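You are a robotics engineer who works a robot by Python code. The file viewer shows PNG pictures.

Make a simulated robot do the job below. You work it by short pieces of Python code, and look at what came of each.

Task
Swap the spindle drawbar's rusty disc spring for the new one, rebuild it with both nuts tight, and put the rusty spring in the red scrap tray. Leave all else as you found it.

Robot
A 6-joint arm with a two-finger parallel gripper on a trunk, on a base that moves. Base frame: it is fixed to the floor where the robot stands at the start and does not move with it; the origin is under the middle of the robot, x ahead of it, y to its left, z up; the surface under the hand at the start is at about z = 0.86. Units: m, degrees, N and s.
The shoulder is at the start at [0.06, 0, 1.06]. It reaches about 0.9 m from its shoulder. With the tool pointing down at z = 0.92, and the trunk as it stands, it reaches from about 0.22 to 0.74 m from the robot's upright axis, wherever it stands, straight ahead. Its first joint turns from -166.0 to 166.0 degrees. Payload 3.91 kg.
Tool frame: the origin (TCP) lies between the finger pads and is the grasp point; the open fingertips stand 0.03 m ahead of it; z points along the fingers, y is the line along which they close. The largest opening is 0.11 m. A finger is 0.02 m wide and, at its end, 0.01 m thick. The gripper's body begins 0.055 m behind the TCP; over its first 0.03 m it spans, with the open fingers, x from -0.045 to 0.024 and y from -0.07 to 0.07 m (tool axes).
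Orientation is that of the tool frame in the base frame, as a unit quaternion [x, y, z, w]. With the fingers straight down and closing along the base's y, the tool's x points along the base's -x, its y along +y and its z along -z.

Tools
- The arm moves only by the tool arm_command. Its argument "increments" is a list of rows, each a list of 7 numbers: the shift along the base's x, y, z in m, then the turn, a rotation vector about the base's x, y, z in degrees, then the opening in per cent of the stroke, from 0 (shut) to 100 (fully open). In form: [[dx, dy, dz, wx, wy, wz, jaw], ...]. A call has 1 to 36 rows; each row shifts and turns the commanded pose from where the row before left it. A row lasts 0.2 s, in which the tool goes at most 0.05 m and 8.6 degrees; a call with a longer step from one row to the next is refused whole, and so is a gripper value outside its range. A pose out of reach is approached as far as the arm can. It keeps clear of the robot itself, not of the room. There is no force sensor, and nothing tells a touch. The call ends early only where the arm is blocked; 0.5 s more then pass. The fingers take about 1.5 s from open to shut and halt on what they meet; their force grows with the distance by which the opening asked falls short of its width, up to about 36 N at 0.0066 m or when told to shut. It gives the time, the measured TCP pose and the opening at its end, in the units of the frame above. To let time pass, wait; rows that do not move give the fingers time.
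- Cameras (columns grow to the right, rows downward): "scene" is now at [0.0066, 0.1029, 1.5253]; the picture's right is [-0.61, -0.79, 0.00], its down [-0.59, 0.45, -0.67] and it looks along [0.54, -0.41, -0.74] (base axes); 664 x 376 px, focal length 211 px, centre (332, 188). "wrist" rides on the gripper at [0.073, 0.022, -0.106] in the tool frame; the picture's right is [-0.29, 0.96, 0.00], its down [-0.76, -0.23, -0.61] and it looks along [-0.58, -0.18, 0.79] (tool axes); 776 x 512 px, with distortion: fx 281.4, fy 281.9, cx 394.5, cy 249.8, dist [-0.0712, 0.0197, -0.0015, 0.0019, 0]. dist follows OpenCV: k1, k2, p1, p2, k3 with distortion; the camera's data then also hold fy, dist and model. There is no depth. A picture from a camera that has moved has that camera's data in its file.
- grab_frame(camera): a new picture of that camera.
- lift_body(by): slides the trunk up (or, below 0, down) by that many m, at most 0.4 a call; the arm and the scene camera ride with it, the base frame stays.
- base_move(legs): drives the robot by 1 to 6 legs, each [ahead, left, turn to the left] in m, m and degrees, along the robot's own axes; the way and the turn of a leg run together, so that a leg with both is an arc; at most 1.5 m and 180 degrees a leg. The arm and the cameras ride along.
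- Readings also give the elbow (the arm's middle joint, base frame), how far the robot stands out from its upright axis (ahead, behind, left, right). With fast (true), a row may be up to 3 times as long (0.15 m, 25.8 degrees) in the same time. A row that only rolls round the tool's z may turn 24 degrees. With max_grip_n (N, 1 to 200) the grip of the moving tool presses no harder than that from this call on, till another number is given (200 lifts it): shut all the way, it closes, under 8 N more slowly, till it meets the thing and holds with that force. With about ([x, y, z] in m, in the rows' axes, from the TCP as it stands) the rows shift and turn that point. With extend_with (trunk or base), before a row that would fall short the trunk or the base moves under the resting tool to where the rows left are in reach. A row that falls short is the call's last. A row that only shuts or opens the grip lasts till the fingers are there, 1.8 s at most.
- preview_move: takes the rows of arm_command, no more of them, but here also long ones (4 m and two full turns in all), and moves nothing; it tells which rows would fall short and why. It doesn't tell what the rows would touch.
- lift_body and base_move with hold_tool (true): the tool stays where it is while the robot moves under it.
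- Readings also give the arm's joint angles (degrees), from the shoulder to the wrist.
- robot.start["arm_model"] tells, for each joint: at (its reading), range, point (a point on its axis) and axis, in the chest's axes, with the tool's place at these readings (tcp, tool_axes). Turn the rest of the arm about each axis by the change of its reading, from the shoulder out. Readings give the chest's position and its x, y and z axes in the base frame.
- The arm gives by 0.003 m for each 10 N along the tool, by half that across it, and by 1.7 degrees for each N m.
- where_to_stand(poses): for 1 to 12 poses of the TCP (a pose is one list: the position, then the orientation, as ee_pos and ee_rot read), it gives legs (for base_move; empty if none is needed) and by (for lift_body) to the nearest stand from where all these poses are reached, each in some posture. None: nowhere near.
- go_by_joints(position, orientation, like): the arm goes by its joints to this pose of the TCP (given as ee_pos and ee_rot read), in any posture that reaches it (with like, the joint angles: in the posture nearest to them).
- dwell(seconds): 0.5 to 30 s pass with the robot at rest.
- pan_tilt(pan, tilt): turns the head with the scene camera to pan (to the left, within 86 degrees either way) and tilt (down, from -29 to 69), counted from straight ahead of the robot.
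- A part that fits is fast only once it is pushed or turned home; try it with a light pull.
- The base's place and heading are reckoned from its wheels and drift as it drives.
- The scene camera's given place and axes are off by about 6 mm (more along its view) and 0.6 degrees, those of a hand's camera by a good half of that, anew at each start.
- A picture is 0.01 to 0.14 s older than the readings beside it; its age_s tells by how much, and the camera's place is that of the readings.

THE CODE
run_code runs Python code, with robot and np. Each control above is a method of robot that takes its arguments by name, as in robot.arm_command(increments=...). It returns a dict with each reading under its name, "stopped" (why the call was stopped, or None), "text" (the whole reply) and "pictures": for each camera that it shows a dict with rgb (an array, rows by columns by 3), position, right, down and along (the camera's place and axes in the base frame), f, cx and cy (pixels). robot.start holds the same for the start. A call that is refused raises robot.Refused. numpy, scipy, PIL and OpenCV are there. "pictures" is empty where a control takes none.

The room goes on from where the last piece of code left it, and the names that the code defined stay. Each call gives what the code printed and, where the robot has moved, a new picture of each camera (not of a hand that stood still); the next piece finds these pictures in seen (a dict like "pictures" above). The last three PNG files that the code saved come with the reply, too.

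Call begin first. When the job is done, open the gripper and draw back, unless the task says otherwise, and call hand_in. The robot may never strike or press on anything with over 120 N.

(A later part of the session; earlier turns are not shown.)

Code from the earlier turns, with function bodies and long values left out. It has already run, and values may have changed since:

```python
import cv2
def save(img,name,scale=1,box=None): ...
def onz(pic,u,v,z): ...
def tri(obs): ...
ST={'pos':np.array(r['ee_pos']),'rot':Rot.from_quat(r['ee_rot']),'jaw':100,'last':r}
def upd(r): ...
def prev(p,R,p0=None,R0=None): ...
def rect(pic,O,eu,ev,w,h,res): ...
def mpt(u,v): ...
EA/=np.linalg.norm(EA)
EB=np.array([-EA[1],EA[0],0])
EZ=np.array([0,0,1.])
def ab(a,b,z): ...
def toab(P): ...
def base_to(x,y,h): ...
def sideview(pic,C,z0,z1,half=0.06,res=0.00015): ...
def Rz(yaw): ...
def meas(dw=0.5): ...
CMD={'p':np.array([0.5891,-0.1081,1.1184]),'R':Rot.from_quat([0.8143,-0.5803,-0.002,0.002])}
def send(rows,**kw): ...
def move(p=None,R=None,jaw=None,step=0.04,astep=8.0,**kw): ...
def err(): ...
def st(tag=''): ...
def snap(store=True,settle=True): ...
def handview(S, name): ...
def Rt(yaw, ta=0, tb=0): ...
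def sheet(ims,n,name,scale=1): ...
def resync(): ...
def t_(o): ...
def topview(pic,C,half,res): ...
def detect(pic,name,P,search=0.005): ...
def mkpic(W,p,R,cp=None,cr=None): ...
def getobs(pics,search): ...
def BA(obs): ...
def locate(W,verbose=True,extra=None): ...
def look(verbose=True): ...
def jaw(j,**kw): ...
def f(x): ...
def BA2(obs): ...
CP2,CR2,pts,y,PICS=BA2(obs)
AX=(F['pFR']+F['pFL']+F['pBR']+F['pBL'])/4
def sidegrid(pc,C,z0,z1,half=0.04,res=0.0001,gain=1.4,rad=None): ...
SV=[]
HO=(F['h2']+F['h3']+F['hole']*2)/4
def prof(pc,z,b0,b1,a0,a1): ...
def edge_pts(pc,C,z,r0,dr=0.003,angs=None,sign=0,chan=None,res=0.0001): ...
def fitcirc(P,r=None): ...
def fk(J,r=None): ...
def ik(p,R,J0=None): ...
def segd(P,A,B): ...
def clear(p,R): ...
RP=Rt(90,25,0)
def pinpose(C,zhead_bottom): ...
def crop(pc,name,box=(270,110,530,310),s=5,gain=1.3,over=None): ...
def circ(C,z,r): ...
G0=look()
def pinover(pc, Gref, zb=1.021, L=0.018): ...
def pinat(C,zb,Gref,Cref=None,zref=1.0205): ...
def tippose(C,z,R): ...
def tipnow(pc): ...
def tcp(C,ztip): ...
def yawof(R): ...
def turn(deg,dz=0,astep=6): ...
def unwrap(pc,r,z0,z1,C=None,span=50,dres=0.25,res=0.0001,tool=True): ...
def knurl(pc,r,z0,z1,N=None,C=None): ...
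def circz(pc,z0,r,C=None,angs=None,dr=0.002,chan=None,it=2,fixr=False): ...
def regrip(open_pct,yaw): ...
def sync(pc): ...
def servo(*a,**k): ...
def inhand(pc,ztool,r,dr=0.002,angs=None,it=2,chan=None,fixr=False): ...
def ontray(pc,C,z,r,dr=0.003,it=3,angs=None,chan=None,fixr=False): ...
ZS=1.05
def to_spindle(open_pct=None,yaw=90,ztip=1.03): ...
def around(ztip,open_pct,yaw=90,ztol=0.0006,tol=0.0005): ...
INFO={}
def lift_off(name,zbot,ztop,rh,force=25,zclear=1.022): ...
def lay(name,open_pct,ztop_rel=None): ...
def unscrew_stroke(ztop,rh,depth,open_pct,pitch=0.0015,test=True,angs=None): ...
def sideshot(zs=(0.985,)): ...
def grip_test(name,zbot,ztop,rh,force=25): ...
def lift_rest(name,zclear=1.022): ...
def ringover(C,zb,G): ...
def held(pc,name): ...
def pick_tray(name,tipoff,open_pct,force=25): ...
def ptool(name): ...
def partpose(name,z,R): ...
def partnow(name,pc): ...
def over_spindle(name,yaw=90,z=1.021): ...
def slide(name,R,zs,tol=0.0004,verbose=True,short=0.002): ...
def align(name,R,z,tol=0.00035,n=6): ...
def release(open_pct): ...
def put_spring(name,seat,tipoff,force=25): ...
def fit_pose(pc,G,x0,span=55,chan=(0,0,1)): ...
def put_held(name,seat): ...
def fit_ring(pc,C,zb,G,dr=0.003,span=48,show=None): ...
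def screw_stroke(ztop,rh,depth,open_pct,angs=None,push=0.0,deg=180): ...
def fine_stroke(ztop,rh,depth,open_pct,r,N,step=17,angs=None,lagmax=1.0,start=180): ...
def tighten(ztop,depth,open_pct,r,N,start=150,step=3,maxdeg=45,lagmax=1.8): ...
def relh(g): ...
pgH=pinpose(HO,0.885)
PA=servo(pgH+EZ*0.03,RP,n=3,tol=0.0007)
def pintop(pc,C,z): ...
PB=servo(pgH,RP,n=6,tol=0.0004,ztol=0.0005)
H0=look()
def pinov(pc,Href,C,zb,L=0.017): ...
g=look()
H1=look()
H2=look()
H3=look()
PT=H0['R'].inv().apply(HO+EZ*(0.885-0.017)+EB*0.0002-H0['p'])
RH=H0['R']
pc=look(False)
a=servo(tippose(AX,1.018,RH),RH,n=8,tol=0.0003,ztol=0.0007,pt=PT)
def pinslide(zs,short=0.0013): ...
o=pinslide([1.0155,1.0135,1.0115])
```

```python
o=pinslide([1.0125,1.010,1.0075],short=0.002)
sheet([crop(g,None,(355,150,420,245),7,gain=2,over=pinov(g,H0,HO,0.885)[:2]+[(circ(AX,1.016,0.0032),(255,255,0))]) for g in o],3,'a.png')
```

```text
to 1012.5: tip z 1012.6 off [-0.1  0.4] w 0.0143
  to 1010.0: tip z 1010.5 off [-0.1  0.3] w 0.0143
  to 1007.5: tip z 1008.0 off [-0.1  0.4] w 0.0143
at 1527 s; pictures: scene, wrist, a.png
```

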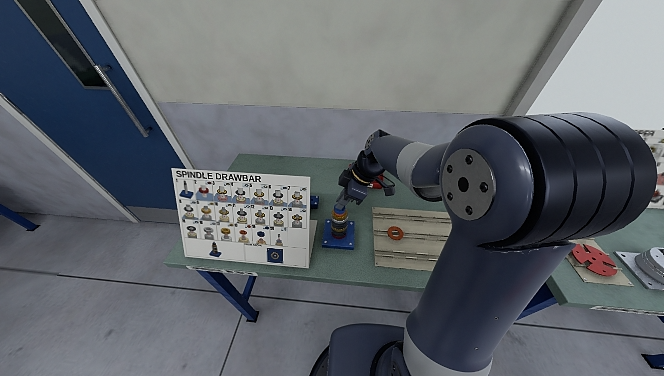

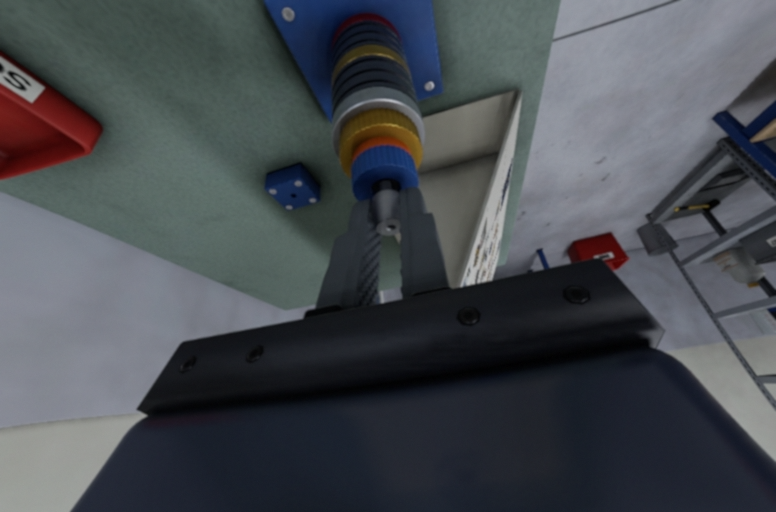

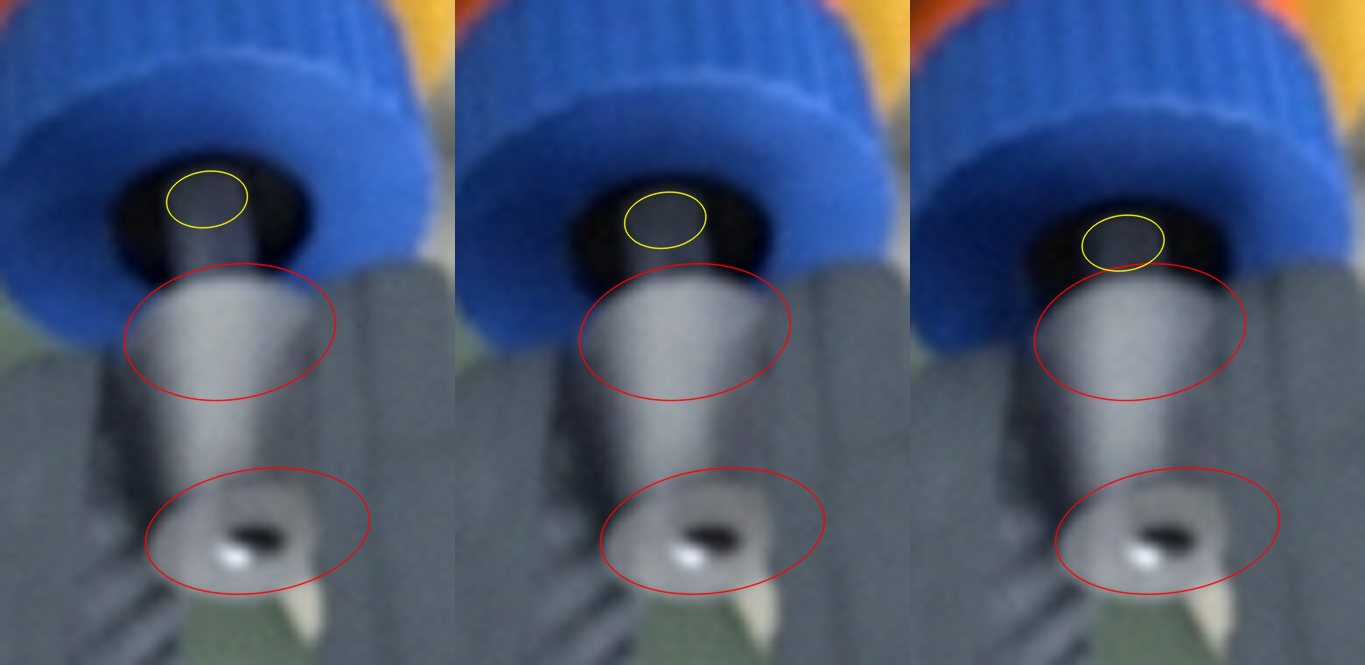

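```python
o=pinslide([1.0055],short=0.003)
for dz in (0.003,0.003,0.003):
    move(CMD['p']-EZ*dz,step=0.001); pc=look(False); P=tipnow(pc); o.append(pc)
    print('asked tip %.1f got %.2f'%((CMD['p']+CMD['R'].apply(PT))[2]*1e3,P[2]*1e3),np.round(toab(P-AX)[:2]*1e3,1),pc['w'])
sheet([crop(g,None,(355,150,420,245),7,gain=2,over=pinov(g,H0,HO,0.885)[:2]+[(circ(AX,1.039,0.008),(0,255,255))]) for g in o],4,'a.png')
```

```text
to 1005.5: tip z 1007.3 off [-0.3  0.6] w 0.0143
asked tip 1004.3 got 1003.68 [-0.1  0.6] 0.0143
asked tip 1001.3 got 1001.47 [-0.   0.5] 0.0143
asked tip 998.3 got 1001.04 [-0.   0.6] 0.0143
at 1532 s; pictures: scene, wrist, a.png
```

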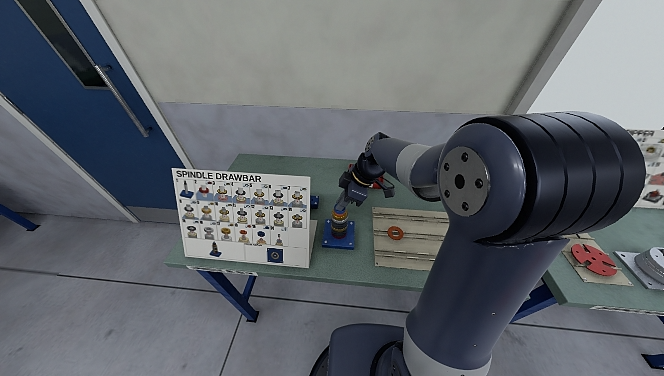

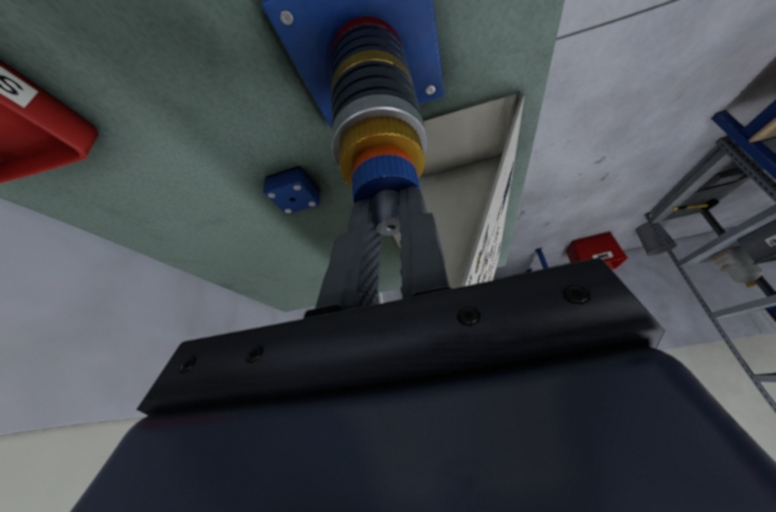

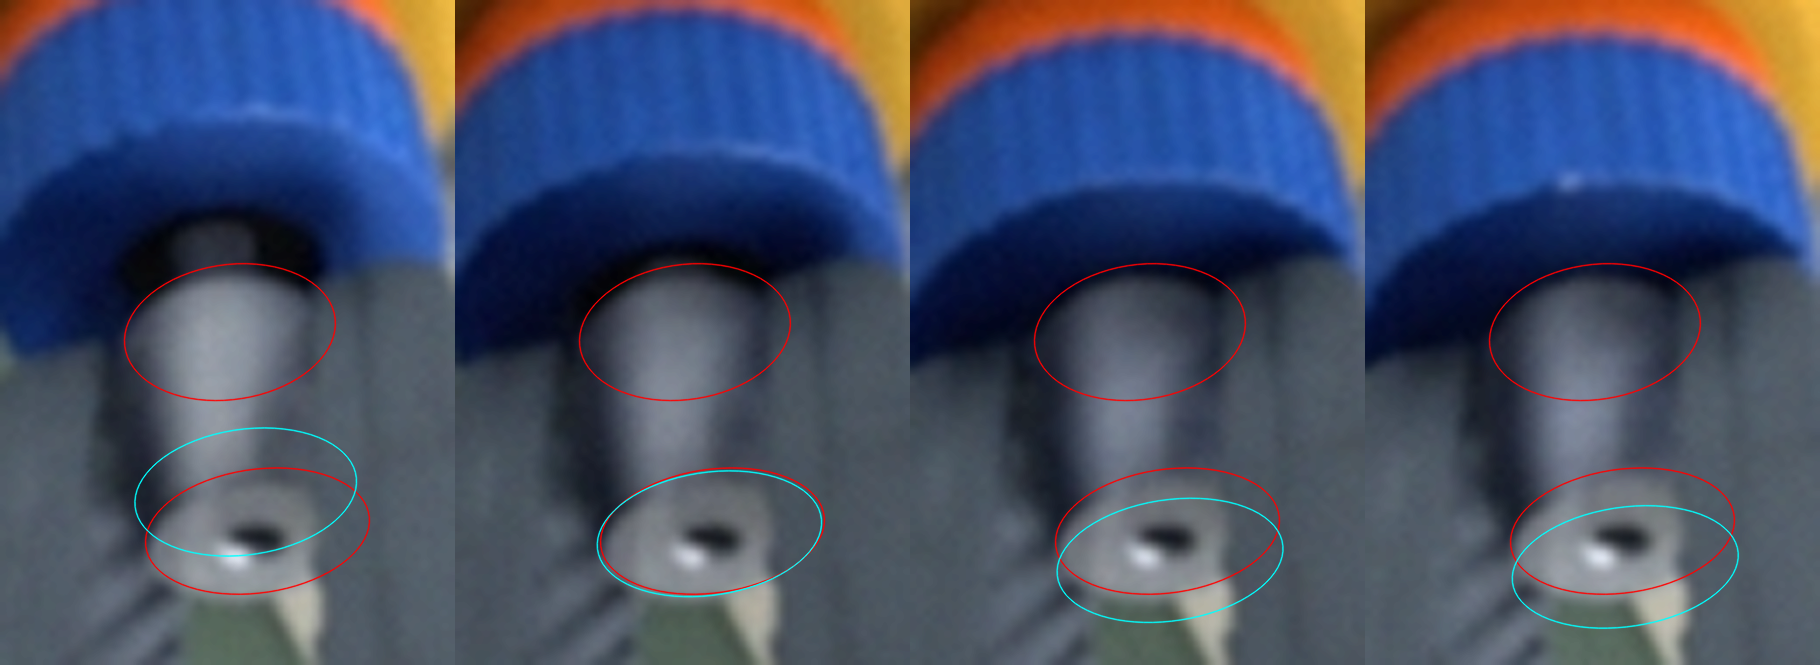

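```python
move(CMD['p']+EZ*0.002,step=0.001); pc=look(False); print('eased',round(tipnow(pc)[2]*1e3,2))
jaw(30); a=look(); sync(a)
move(CMD['p']+EZ*0.035,step=0.015); b=look(); sync(b)
move(ab(0.43,-0.30,1.10),Rz(90))
sv3=sideshot((1.025,))
sheet([sidegrid(SV[0],AX,0.975,1.045),sidegrid(sv3[0],AX,0.975,1.045)],2,'a.png')
```

```text
eased 1001.16
loc [ 0.4242 -0.2025  1.0506] -cmd [-1.6 -1.9  0.8] [-0.18 -0.02 -0.23] ['pFL', 'pBR', 'hole', 'h2', 'h4'] w 0.032
loc [ 0.4258 -0.2023  1.0807] -cmd [ 1.6  0.1 -4.9] [ 0.11  0.02 -0.03] ['pFL', 'hole', 'h2', 'h4'] w 0.0329
loc [ 0.4273 -0.2443  1.0134] -cmd [ 1.4 -0.1 -0.6] [ 0.01 -0.02 -0.01] ['pFL', 'pBR', 'hole', 'h4'] w 0.11
at 1545 s; pictures: scene, wrist, a.png
```

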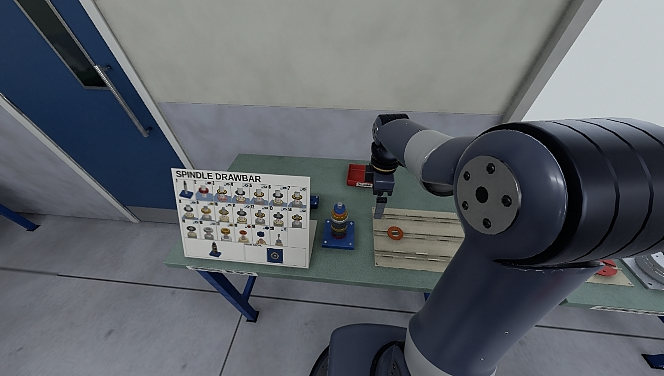

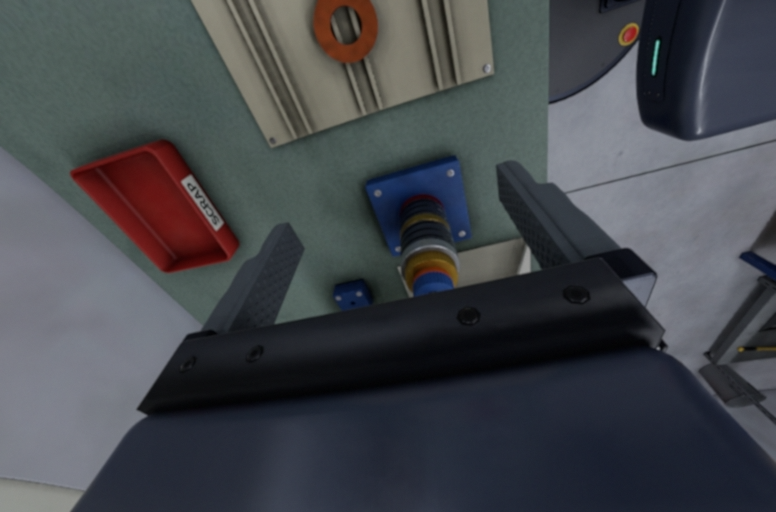

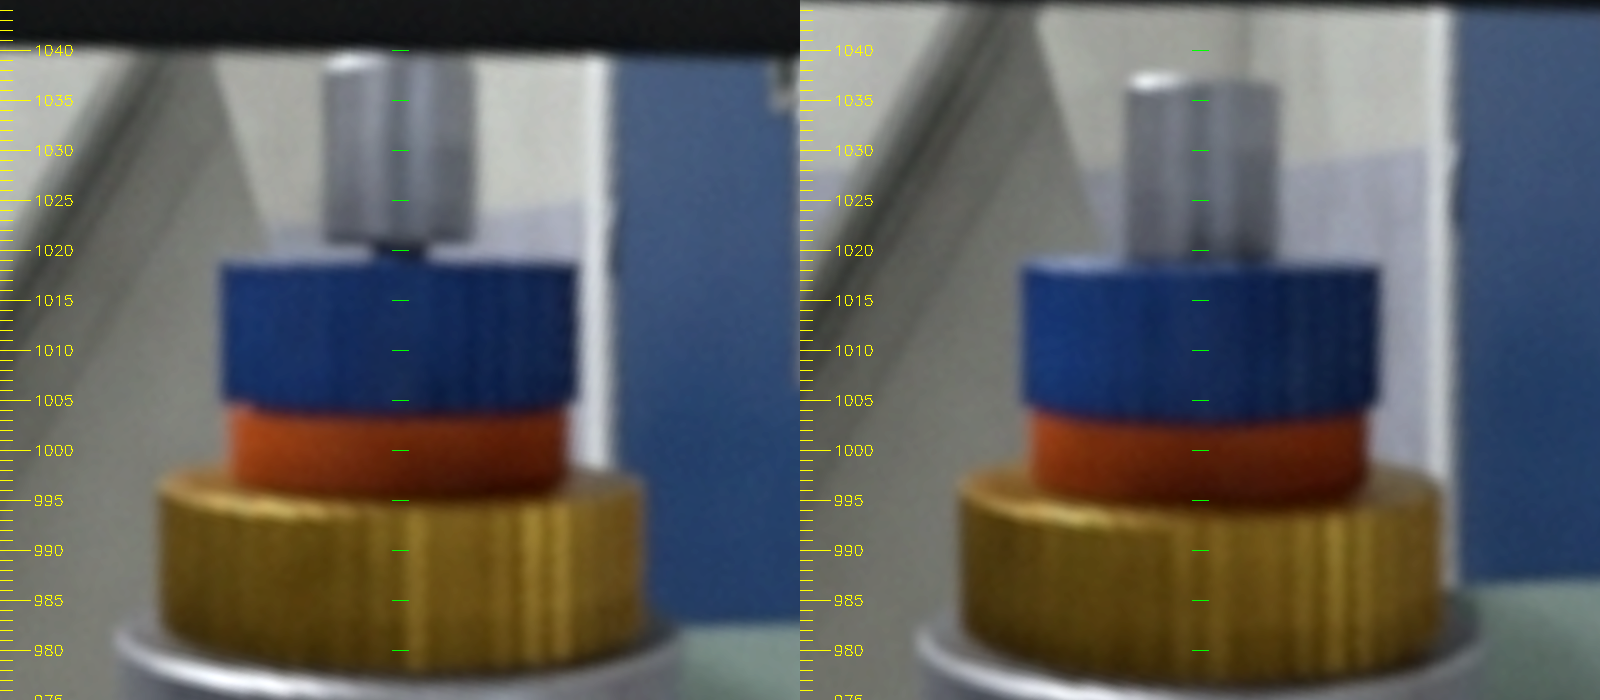

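```python
pg=pinpose(AX,1.0194)
jaw(30); move(pg+EZ*0.05,RP); pc=look(False); sync(pc); move(pg+EZ*0.008,step=0.015); pc=look(False); sync(pc)
move(pg-EZ*0.0003,step=0.003); Q0=servo(pg,RP,n=6,tol=0.0004,ztol=0.0005)
def pinz(pc,z=1.038): 
    m=circz(pc,z,0.0078,dr=0.0015,it=3); return [float(v) for v in m]
print('top',pinz(Q0,1.037))
jaw(0); Q1=look(); sync(Q1); tot=0; QQ=[Q1]
while tot<0.0075:
    move(CMD['p']+EZ*0.001,step=0.001); tot+=0.001; pc=look(False); QQ.append(pc); d=(pc['p']-Q1['p'])[2]
    print('asked %.1f rose %.2f'%(tot*1e3,d*1e3),np.round(toab(pc['p']-Q1['p'])[:2]*1e3,1))
    if d>0.0015: break
sheet([crop(g,None,(355,150,420,245),7,gain=2,over=[(circ(AX,1.039,0.008),(0,255,255))]) for g in (G0,Q1,pc)],3,'a.png')
```

```text
servo 4 first [-0.1  0.3  0.8] last [ 0.  -0.   0.4] rot [ 0.16 -0.28 -0.25] n 5
top [1036.26, 7.88, -0.43, 0.3]
loc [ 0.4256 -0.2001  1.0521] -cmd [-0.2  0.8  0.7] [-0.06 -0.14 -0.08] ['pFL', 'pBR', 'hole', 'h2', 'h4'] w 0.0139
asked 1.0 rose 0.00 [ 0. -0.]
asked 2.0 rose 0.02 [ 0. -0.]
asked 3.0 rose -0.00 [0.1 0. ]
asked 4.0 rose -0.08 [0.1 0.2]
asked 5.0 rose 1.01 [0.2 0.1]
asked 6.0 rose 2.68 [0.2 0. ]
at 1562 s; pictures: scene, wrist, a.png
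```

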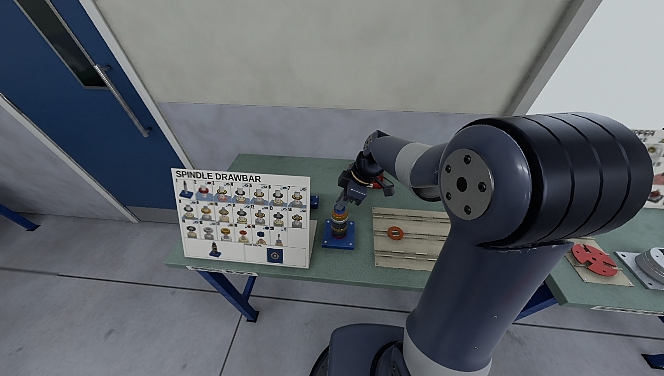

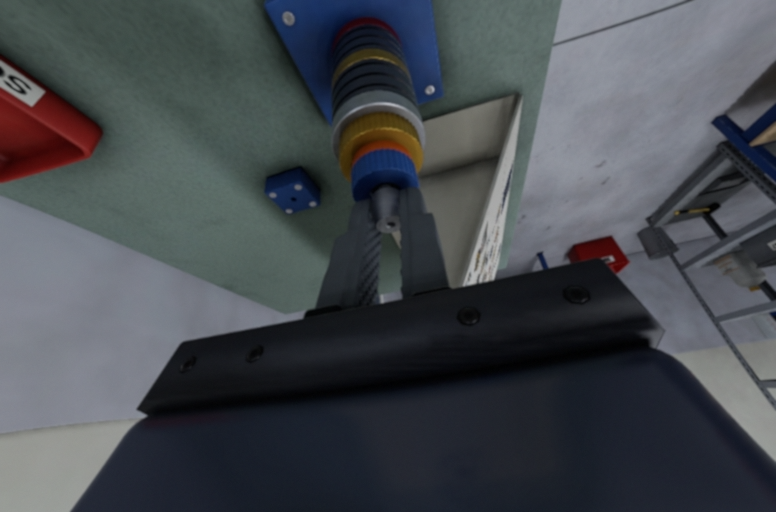

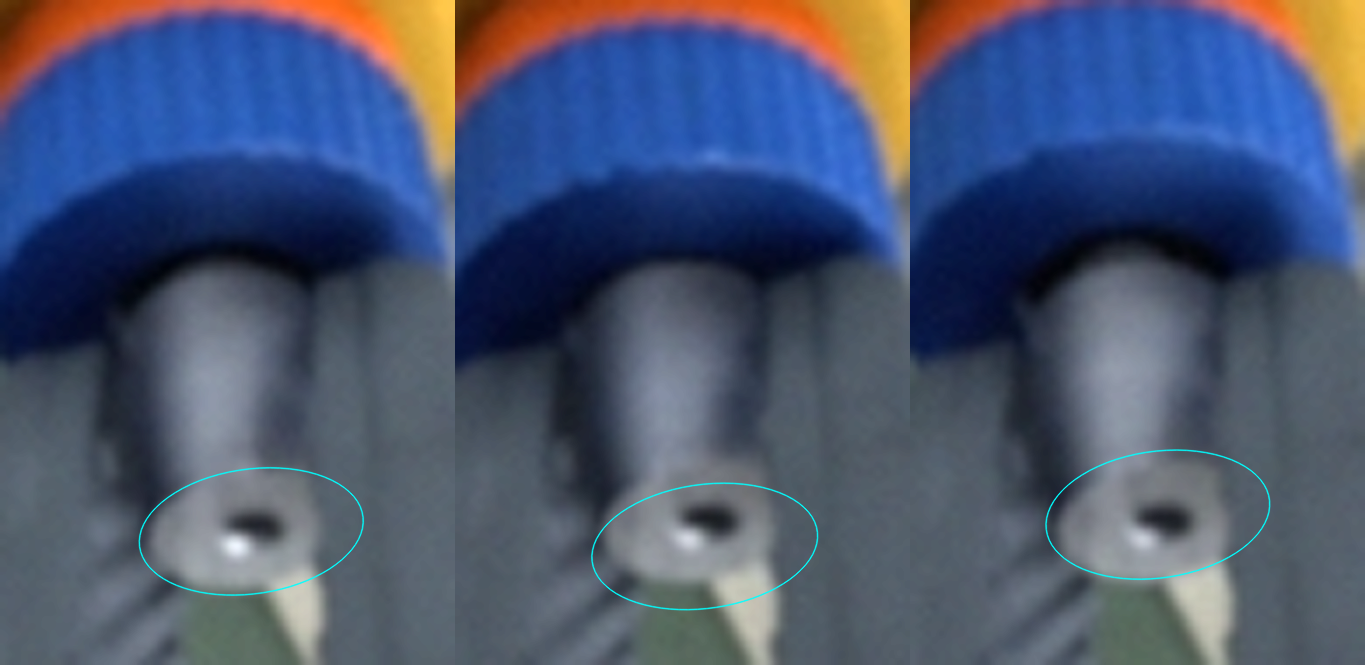

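```python
move(CMD['p']-EZ*0.002,step=0.001); tot=0.004
for k in range(18):
    move(CMD['p']-EZ*0.0005,step=0.001); tot-=0.0005; pc=look(False); d=(pc['p']-Q1['p'])[2]
    print('asked %.1f at %.2f'%(tot*1e3,d*1e3),np.round(toab(pc['p']-Q1['p'])[:2]*1e3,1))
    if d<0.0019: break
Q2=pc
sheet([crop(g,None,(355,150,420,245),7,gain=2,over=[(circ(AX,1.039,0.008),(0,255,255))]) for g in (G0,Q2)],2,'a.png')
```

```text
asked 3.5 at 2.60 [ 0. -0.]
asked 3.0 at 2.55 [ 0.1 -0. ]
asked 2.5 at 2.62 [-0.  -0.2]
asked 2.0 at 2.61 [-0.  -0.2]
asked 1.5 at 2.60 [-0.  -0.1]
asked 1.0 at 2.52 [ 0.  -0.2]
asked 0.5 at 2.49 [ 0.  -0.2]
asked 0.0 at 2.03 [-0.1 -0.3]
asked -0.5 at 2.03 [-0.1 -0.3]
asked -1.0 at 1.17 [ 0.2 -0.4]
at 1571 s; pictures: scene, wrist, a.png
```

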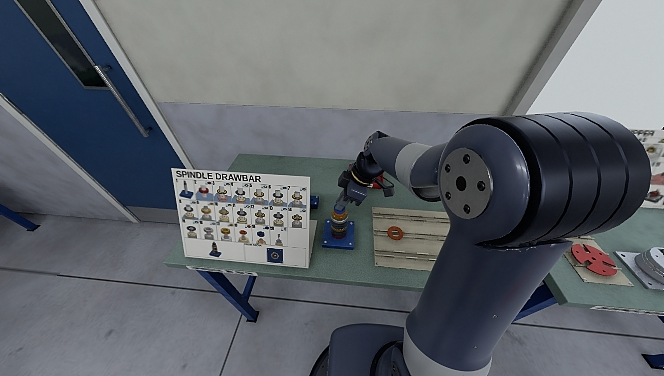

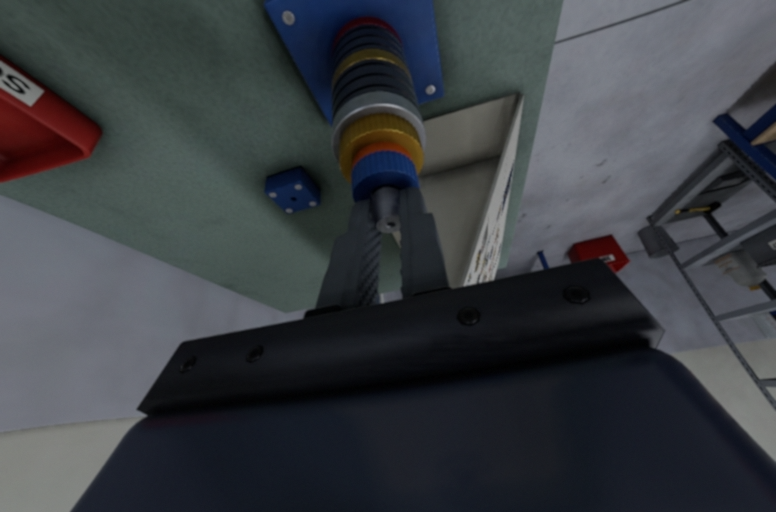

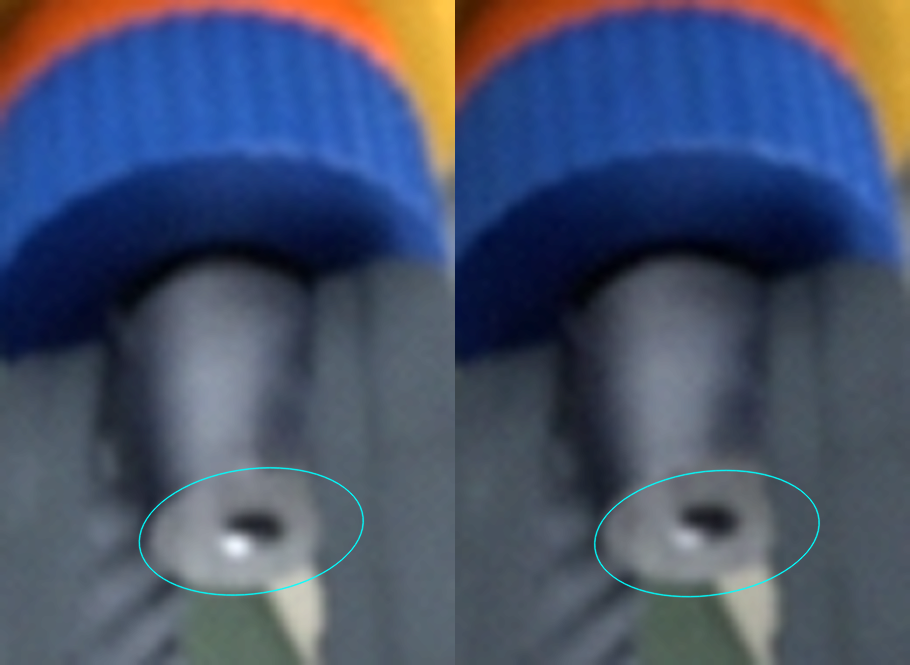

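```python
move(CMD['p']+EZ*0.002,step=0.001); pc=look(False); print('at',round((pc['p']-Q1['p'])[2]*1e3,2))
jaw(30); a=look(); sync(a)
move(CMD['p']+EZ*0.04,step=0.015); b=look(); sync(b)
move(ab(0.43,-0.30,1.10),Rz(90))
sv4=sideshot((1.025,0.96))
sheet([sidegrid(SV[0],AX,0.975,1.045),sidegrid(sv4[0],AX,0.975,1.045)],2,'a.png')
sheet([sidegrid(SV[1],AX,0.875,0.985,rad=0.028,gain=2,res=0.00013),sidegrid(sv4[1],AX,0.875,0.985,rad=0.028,gain=2,res=0.00013)],2,'b.png')
```

```text
at 1.49
loc [ 0.4253 -0.1997  1.0517] -cmd [-0.4  0.4 -1.4] [ 0.12 -0.14  0.03] ['pFL', 'pBR', 'hole', 'h2', 'h4'] w 0.0333
loc [ 0.4257 -0.201   1.0921] -cmd [ 0.5 -1.3  0.4] [-0.06  0.06  0.04] ['pFL', 'hole', 'h2', 'h4'] w 0.0333
loc [ 0.4262 -0.2451  1.0156] -cmd [ 0.4 -0.9  1.6] [ 0.1  -0.06 -0.11] ['pFL', 'pBR', 'hole', 'h4'] w 0.1099
loc [ 0.424  -0.2443  0.9494] -cmd [-1.8 -0.2  0.4] [ 0.13 -0.08 -0.03] ['pFR', 'pFL', 'pBR'] w 0.1099
at 1585 s; pictures: scene, wrist, a.png, b.png
```

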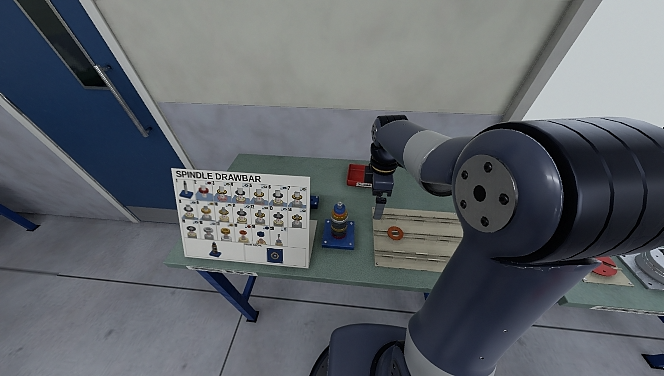

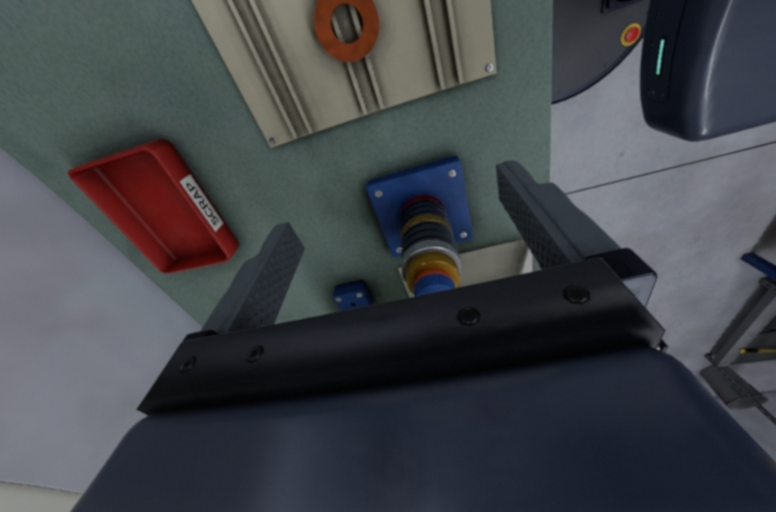

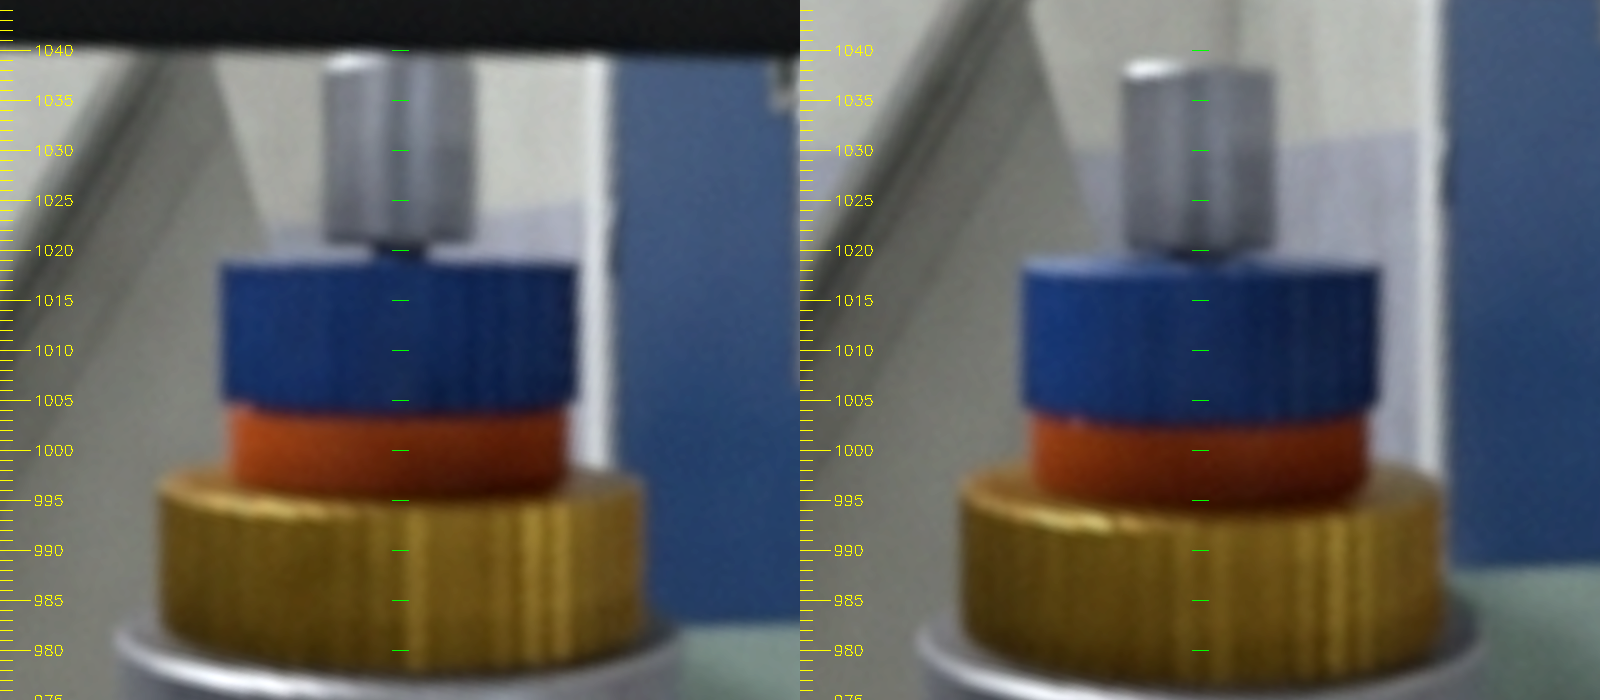

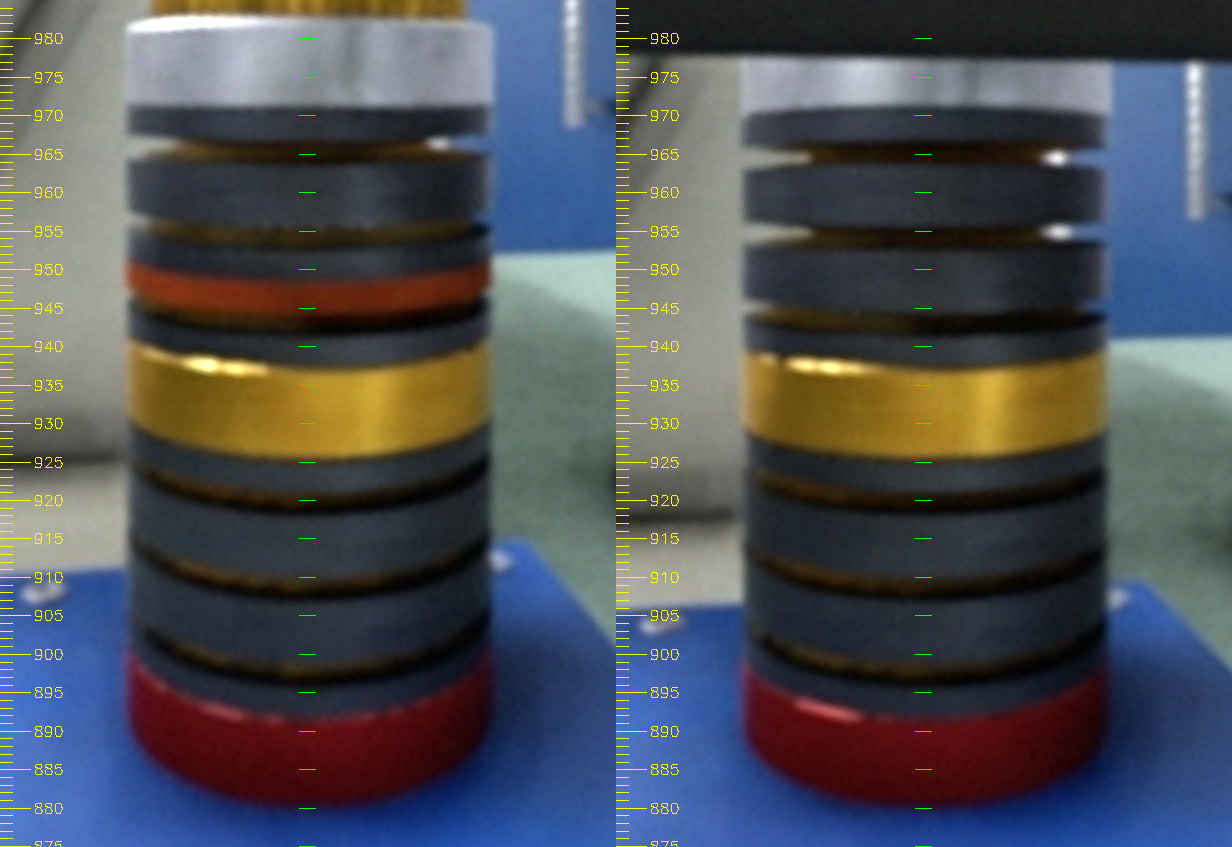

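```python
print(tri([(PICS[3],57,137),(PICS[7],47,143),(PICS[8],54,210),(PICS[15],155,182)]))
print(toab(tri([(PICS[3],57,137),(PICS[7],47,143),(PICS[8],54,210),(PICS[15],155,182)])[0]))
ims=[]
for i in (3,7,15):
    im=rect(PICS[i],ab(0.85,-0.20,0.89),-EB,-EA,0.22,0.20,0.0004).copy()
    for k in range(0,22,2): cv2.putText(im,'%d'%(200+k*10),(int(k*25),12),0,0.35,(255,255,0),1); cv2.line(im,(k*25,14),(k*25,22),(255,255,0),1)
    for k in range(2,20,2): cv2.putText(im,'%d'%(850-k*10),(10,int(k*25)+4),0,0.35,(255,255,0),1); cv2.line(im,(0,k*25),(8,k*25),(255,255,0),1)
    ims.append(im)
sheet(ims,3,'a.png')
```

```text
(array([ 0.8704, -0.0837,  0.894 ]), [array([-0.8, -1.5]), array([0. , 0.7]), array([ 1.2, -0.2]), array([-0.2,  0.5])])
[ 0.7921 -0.3705  0.894 ]
at 1585 s; pictures: a.png
```

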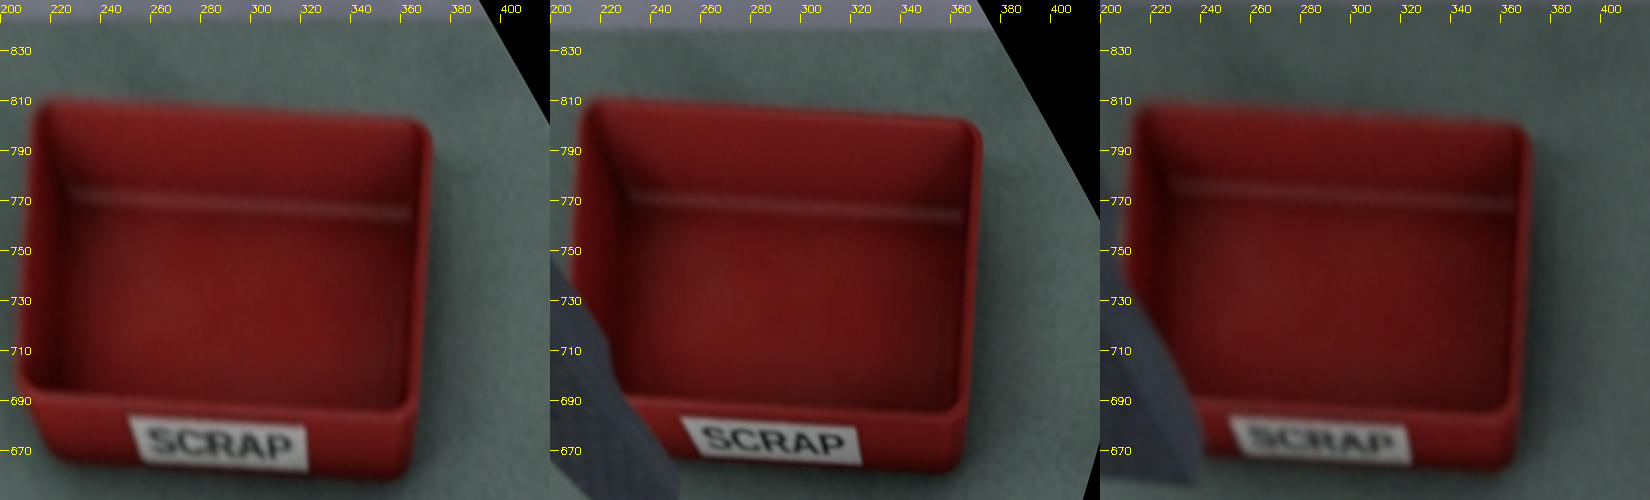

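```python
ims=pick_tray('rusty',0.0010,64); sheet(ims,3,'a.png')
move(ab(0.50,-0.38,0.99),Rz(90)); move(ab(0.60,-0.33,0.98),Rz(-3)); pc=look(); sync(pc)
SC=ab(0.742,-0.290,0)
for z in (0.96,0.896):
    print(z,prev(SC+EZ*z,Rz(-3),CMD['p'],CMD['R']))
q=Rz(-3).as_quat()
print(robot.where_to_stand(poses=[[float(v) for v in np.r_[SC+EZ*z,q]] for z in (0.97,0.93,0.895)])['text'])
```

```text
seen at [ 0.4448 -0.395   0.    ] 27.87 0.16
 err [ 0.3 -0.5 -0.5] 0 27.93 0.16
 gripped w 0.0553 in tool [ 0.15 -0.14 31.05] 27.99 0.16
 lifted w 0.0553 in tool [ 0.09 -0.01 31.05] 27.87 0.05
loc [ 0.6008 -0.3301  0.9799] -cmd [ 0.8 -0.1 -0.1] [-0.28 -0.26  0.49] ['tBL', 'tBR'] w 0.0553
0.96 would fall short: row 3 (row 3: joint 3 at its end (1 is at the shoulder); short by 0.016 m and 0.0 degrees; no clear posture reaches the last pose from here; it does with the base 0.1 m ahead and 0.0 to the left; it does with the tool turned by [26.0, -14.0, 0.0] degrees about the base axes; with extend_with the robot looks for a place from which the rows are in reach)
0.896 would fall short: row 4 (row 4: joint 3 at its end (1 is at the shoulder); short by 0.01 m and 0.0 degrees; no clear posture reaches the last pose from here; it does with the base 0.1 m ahead and 0.0 to the left; it does with the tool turned by [26.0, -14.0, 0.0] degrees about the base axes; with extend_with the robot looks for a place from which the rows are in reach)
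legs: [[0.3, 0.0, 0.0]]
by: -0.2
at 1598 s; pictures: scene, wrist, a.png
```

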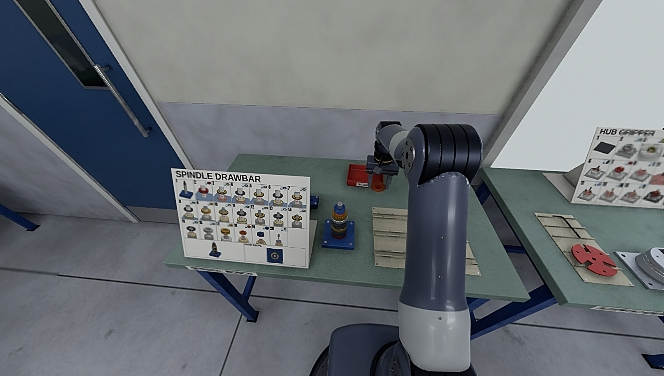

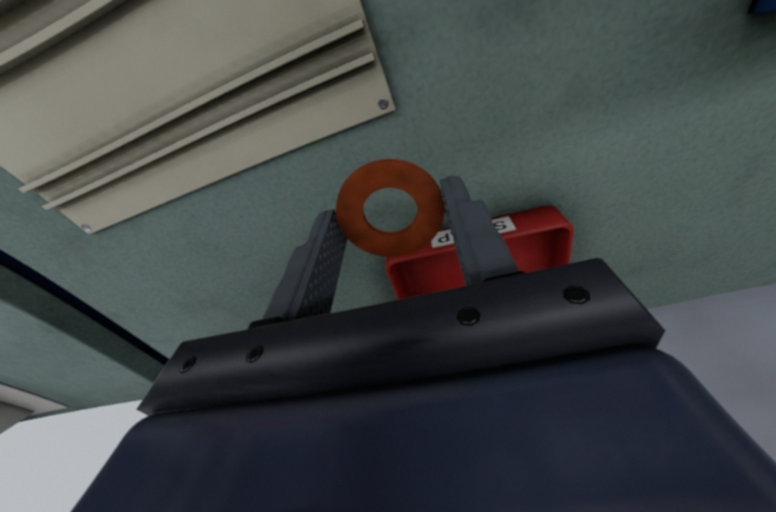

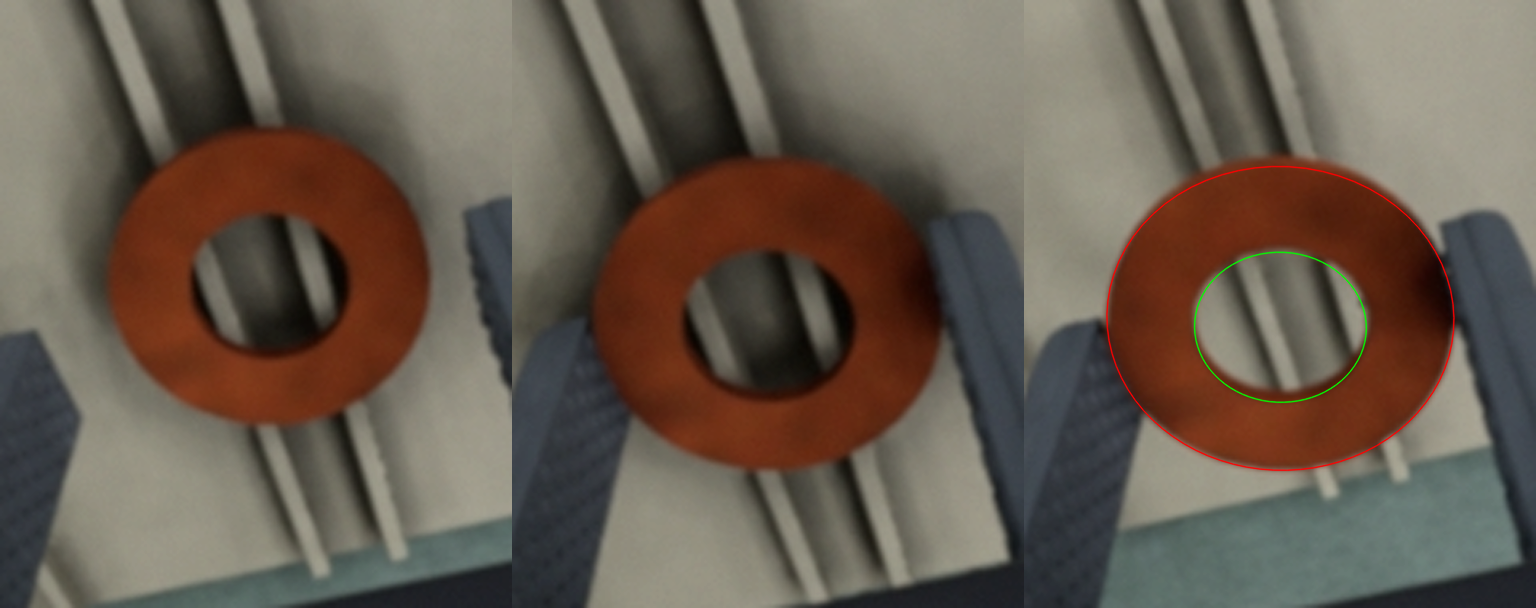

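```python
P,e=tri([(PICS[3],648,22),(PICS[13],658,252),(PICS[15],639,18)]); print('chest lamp',toab(P),e)
print('bench edge',toab(onz(PICS[13],572,100,0.86)),toab(onz(PICS[3],541,80,0.86)))
print('chest front at lamp height',toab(onz(PICS[13],645,235,P[2])),toab(onz(PICS[3],633,20,P[2])))
print(ST['last']['text'])
```

```text
chest lamp [ 0.154  -0.2839  0.847 ] [array([ 2.3, -1.6]), array([-0.6, -0.1]), array([-1.1,  1.4])]
bench edge [ 0.2652 -0.5075  0.86  ] [ 0.2666 -0.2616  0.86  ]
chest front at lamp height [ 0.172  -0.3143  0.847 ] [ 0.171  -0.2891  0.847 ]
t: 1597.8
ee_pos: [0.6761, -0.1111, 0.9804]
ee_rot: [-0.147, 0.989, -0.002, 0.003]
width: 0.0553
joint angles: [-4.2, 48.4, 0.0, 60.6, -0.4, 70.6, 7.0]
elbow: [0.3894, -0.2324, 1.325]
trunk travel left (down, up): [-0.5, 0.09]
robot x, y, heading: [0.104, -0.3596, 19.5]
stands out: [0.666, 0.296, 0.296, 0.296]
chest position: [0.105, -0.3556, 1.0597]
chest axes: [[0.9421, 0.3354, -0.0011], [-0.3354, 0.9421, -0.0006], [0.0009, 0.0009, 1.0]]
head pan, tilt: [5.1, 44.9]
at 1598 s; pictures: none, as the robot has not moved
```

```python
r=upd(robot.base_move(legs=[[0.04,0.0,0.0]])); print(r['robot x, y, heading'],r['stopped'])
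pc=look(); sync(pc)
SC=ab(0.742,-0.290,0)
t=prev(SC+EZ*0.95,Rz(-3),CMD['p'],CMD['R']); print(t)
if t.startswith('every'):
    move(SC+EZ*0.95,Rz(-3),step=0.03); pc=look(); sync(pc); print(prev(SC+EZ*0.894,Rz(-3),CMD['p'],CMD['R']))
    im=rect(pc,ab(0.85,-0.18,0.892),-EB,-EA,0.22,0.20,0.0004).copy()
    c=toab(pc['p']); cv2.circle(im,(int((-0.18-c[1])/0.0004),int((0.85-c[0])/0.0004)),70,(0,255,0),1); save(im,'a.png',1.5)
```

```text
[0.145, -0.3439, 19.7] None
loc [ 0.6398 -0.3299  0.9793] -cmd [39.1  0.1 -0.6] [-0.11 -0.11  0.05] ['tBL', 'tBR'] w 0.0553
every row is in reach
loc [ 0.7422 -0.2914  0.9497] -cmd [ 0.2 -1.4 -0.3] [ 0.01 -0.06 -0.19] [] w 0.0553
every row is in reach
at 1601 s; pictures: scene, wrist, a.png
```

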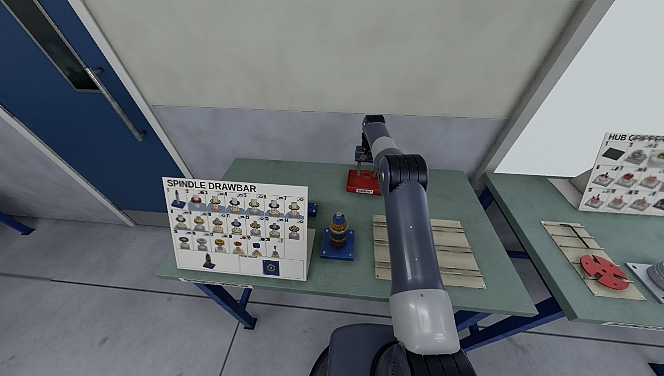

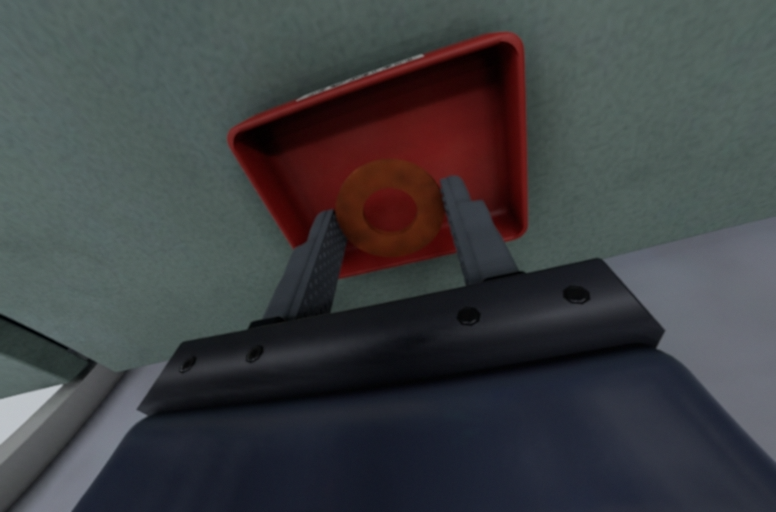

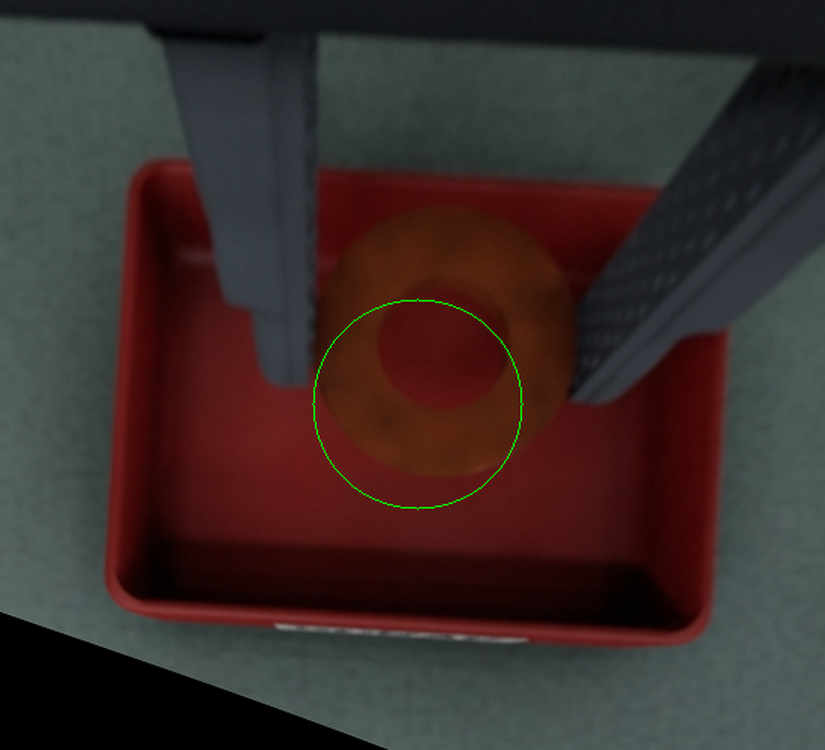

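```python
zb=INFO['rusty']['zb']
move(np.r_[CMD['p'][:2],0.872+zb],step=0.01); pc=look(False); print(round((pc['p'][2]-zb)*1e3,1)); sync(pc)
for z in (0.868,0.866,0.864,0.8625):
    move(np.r_[CMD['p'][:2],z+zb],step=0.002); pc=look(False); got=pc['p'][2]-zb; print(z,round(got*1e3,1))
    if got>z+0.0014: break
jaw(68); a=look(False)
move(CMD['p']+EZ*0.07,step=0.02); b=look(False); sync(b)
sheet([crop(g,None,(200,20,600,300),2,gain=1.6) for g in (a,b)],2,'a.png')
```

```text
872.2
0.868 869.0
0.866 866.9
0.864 864.7
0.8625 862.9
at 1611 s; pictures: scene, wrist, a.png
```

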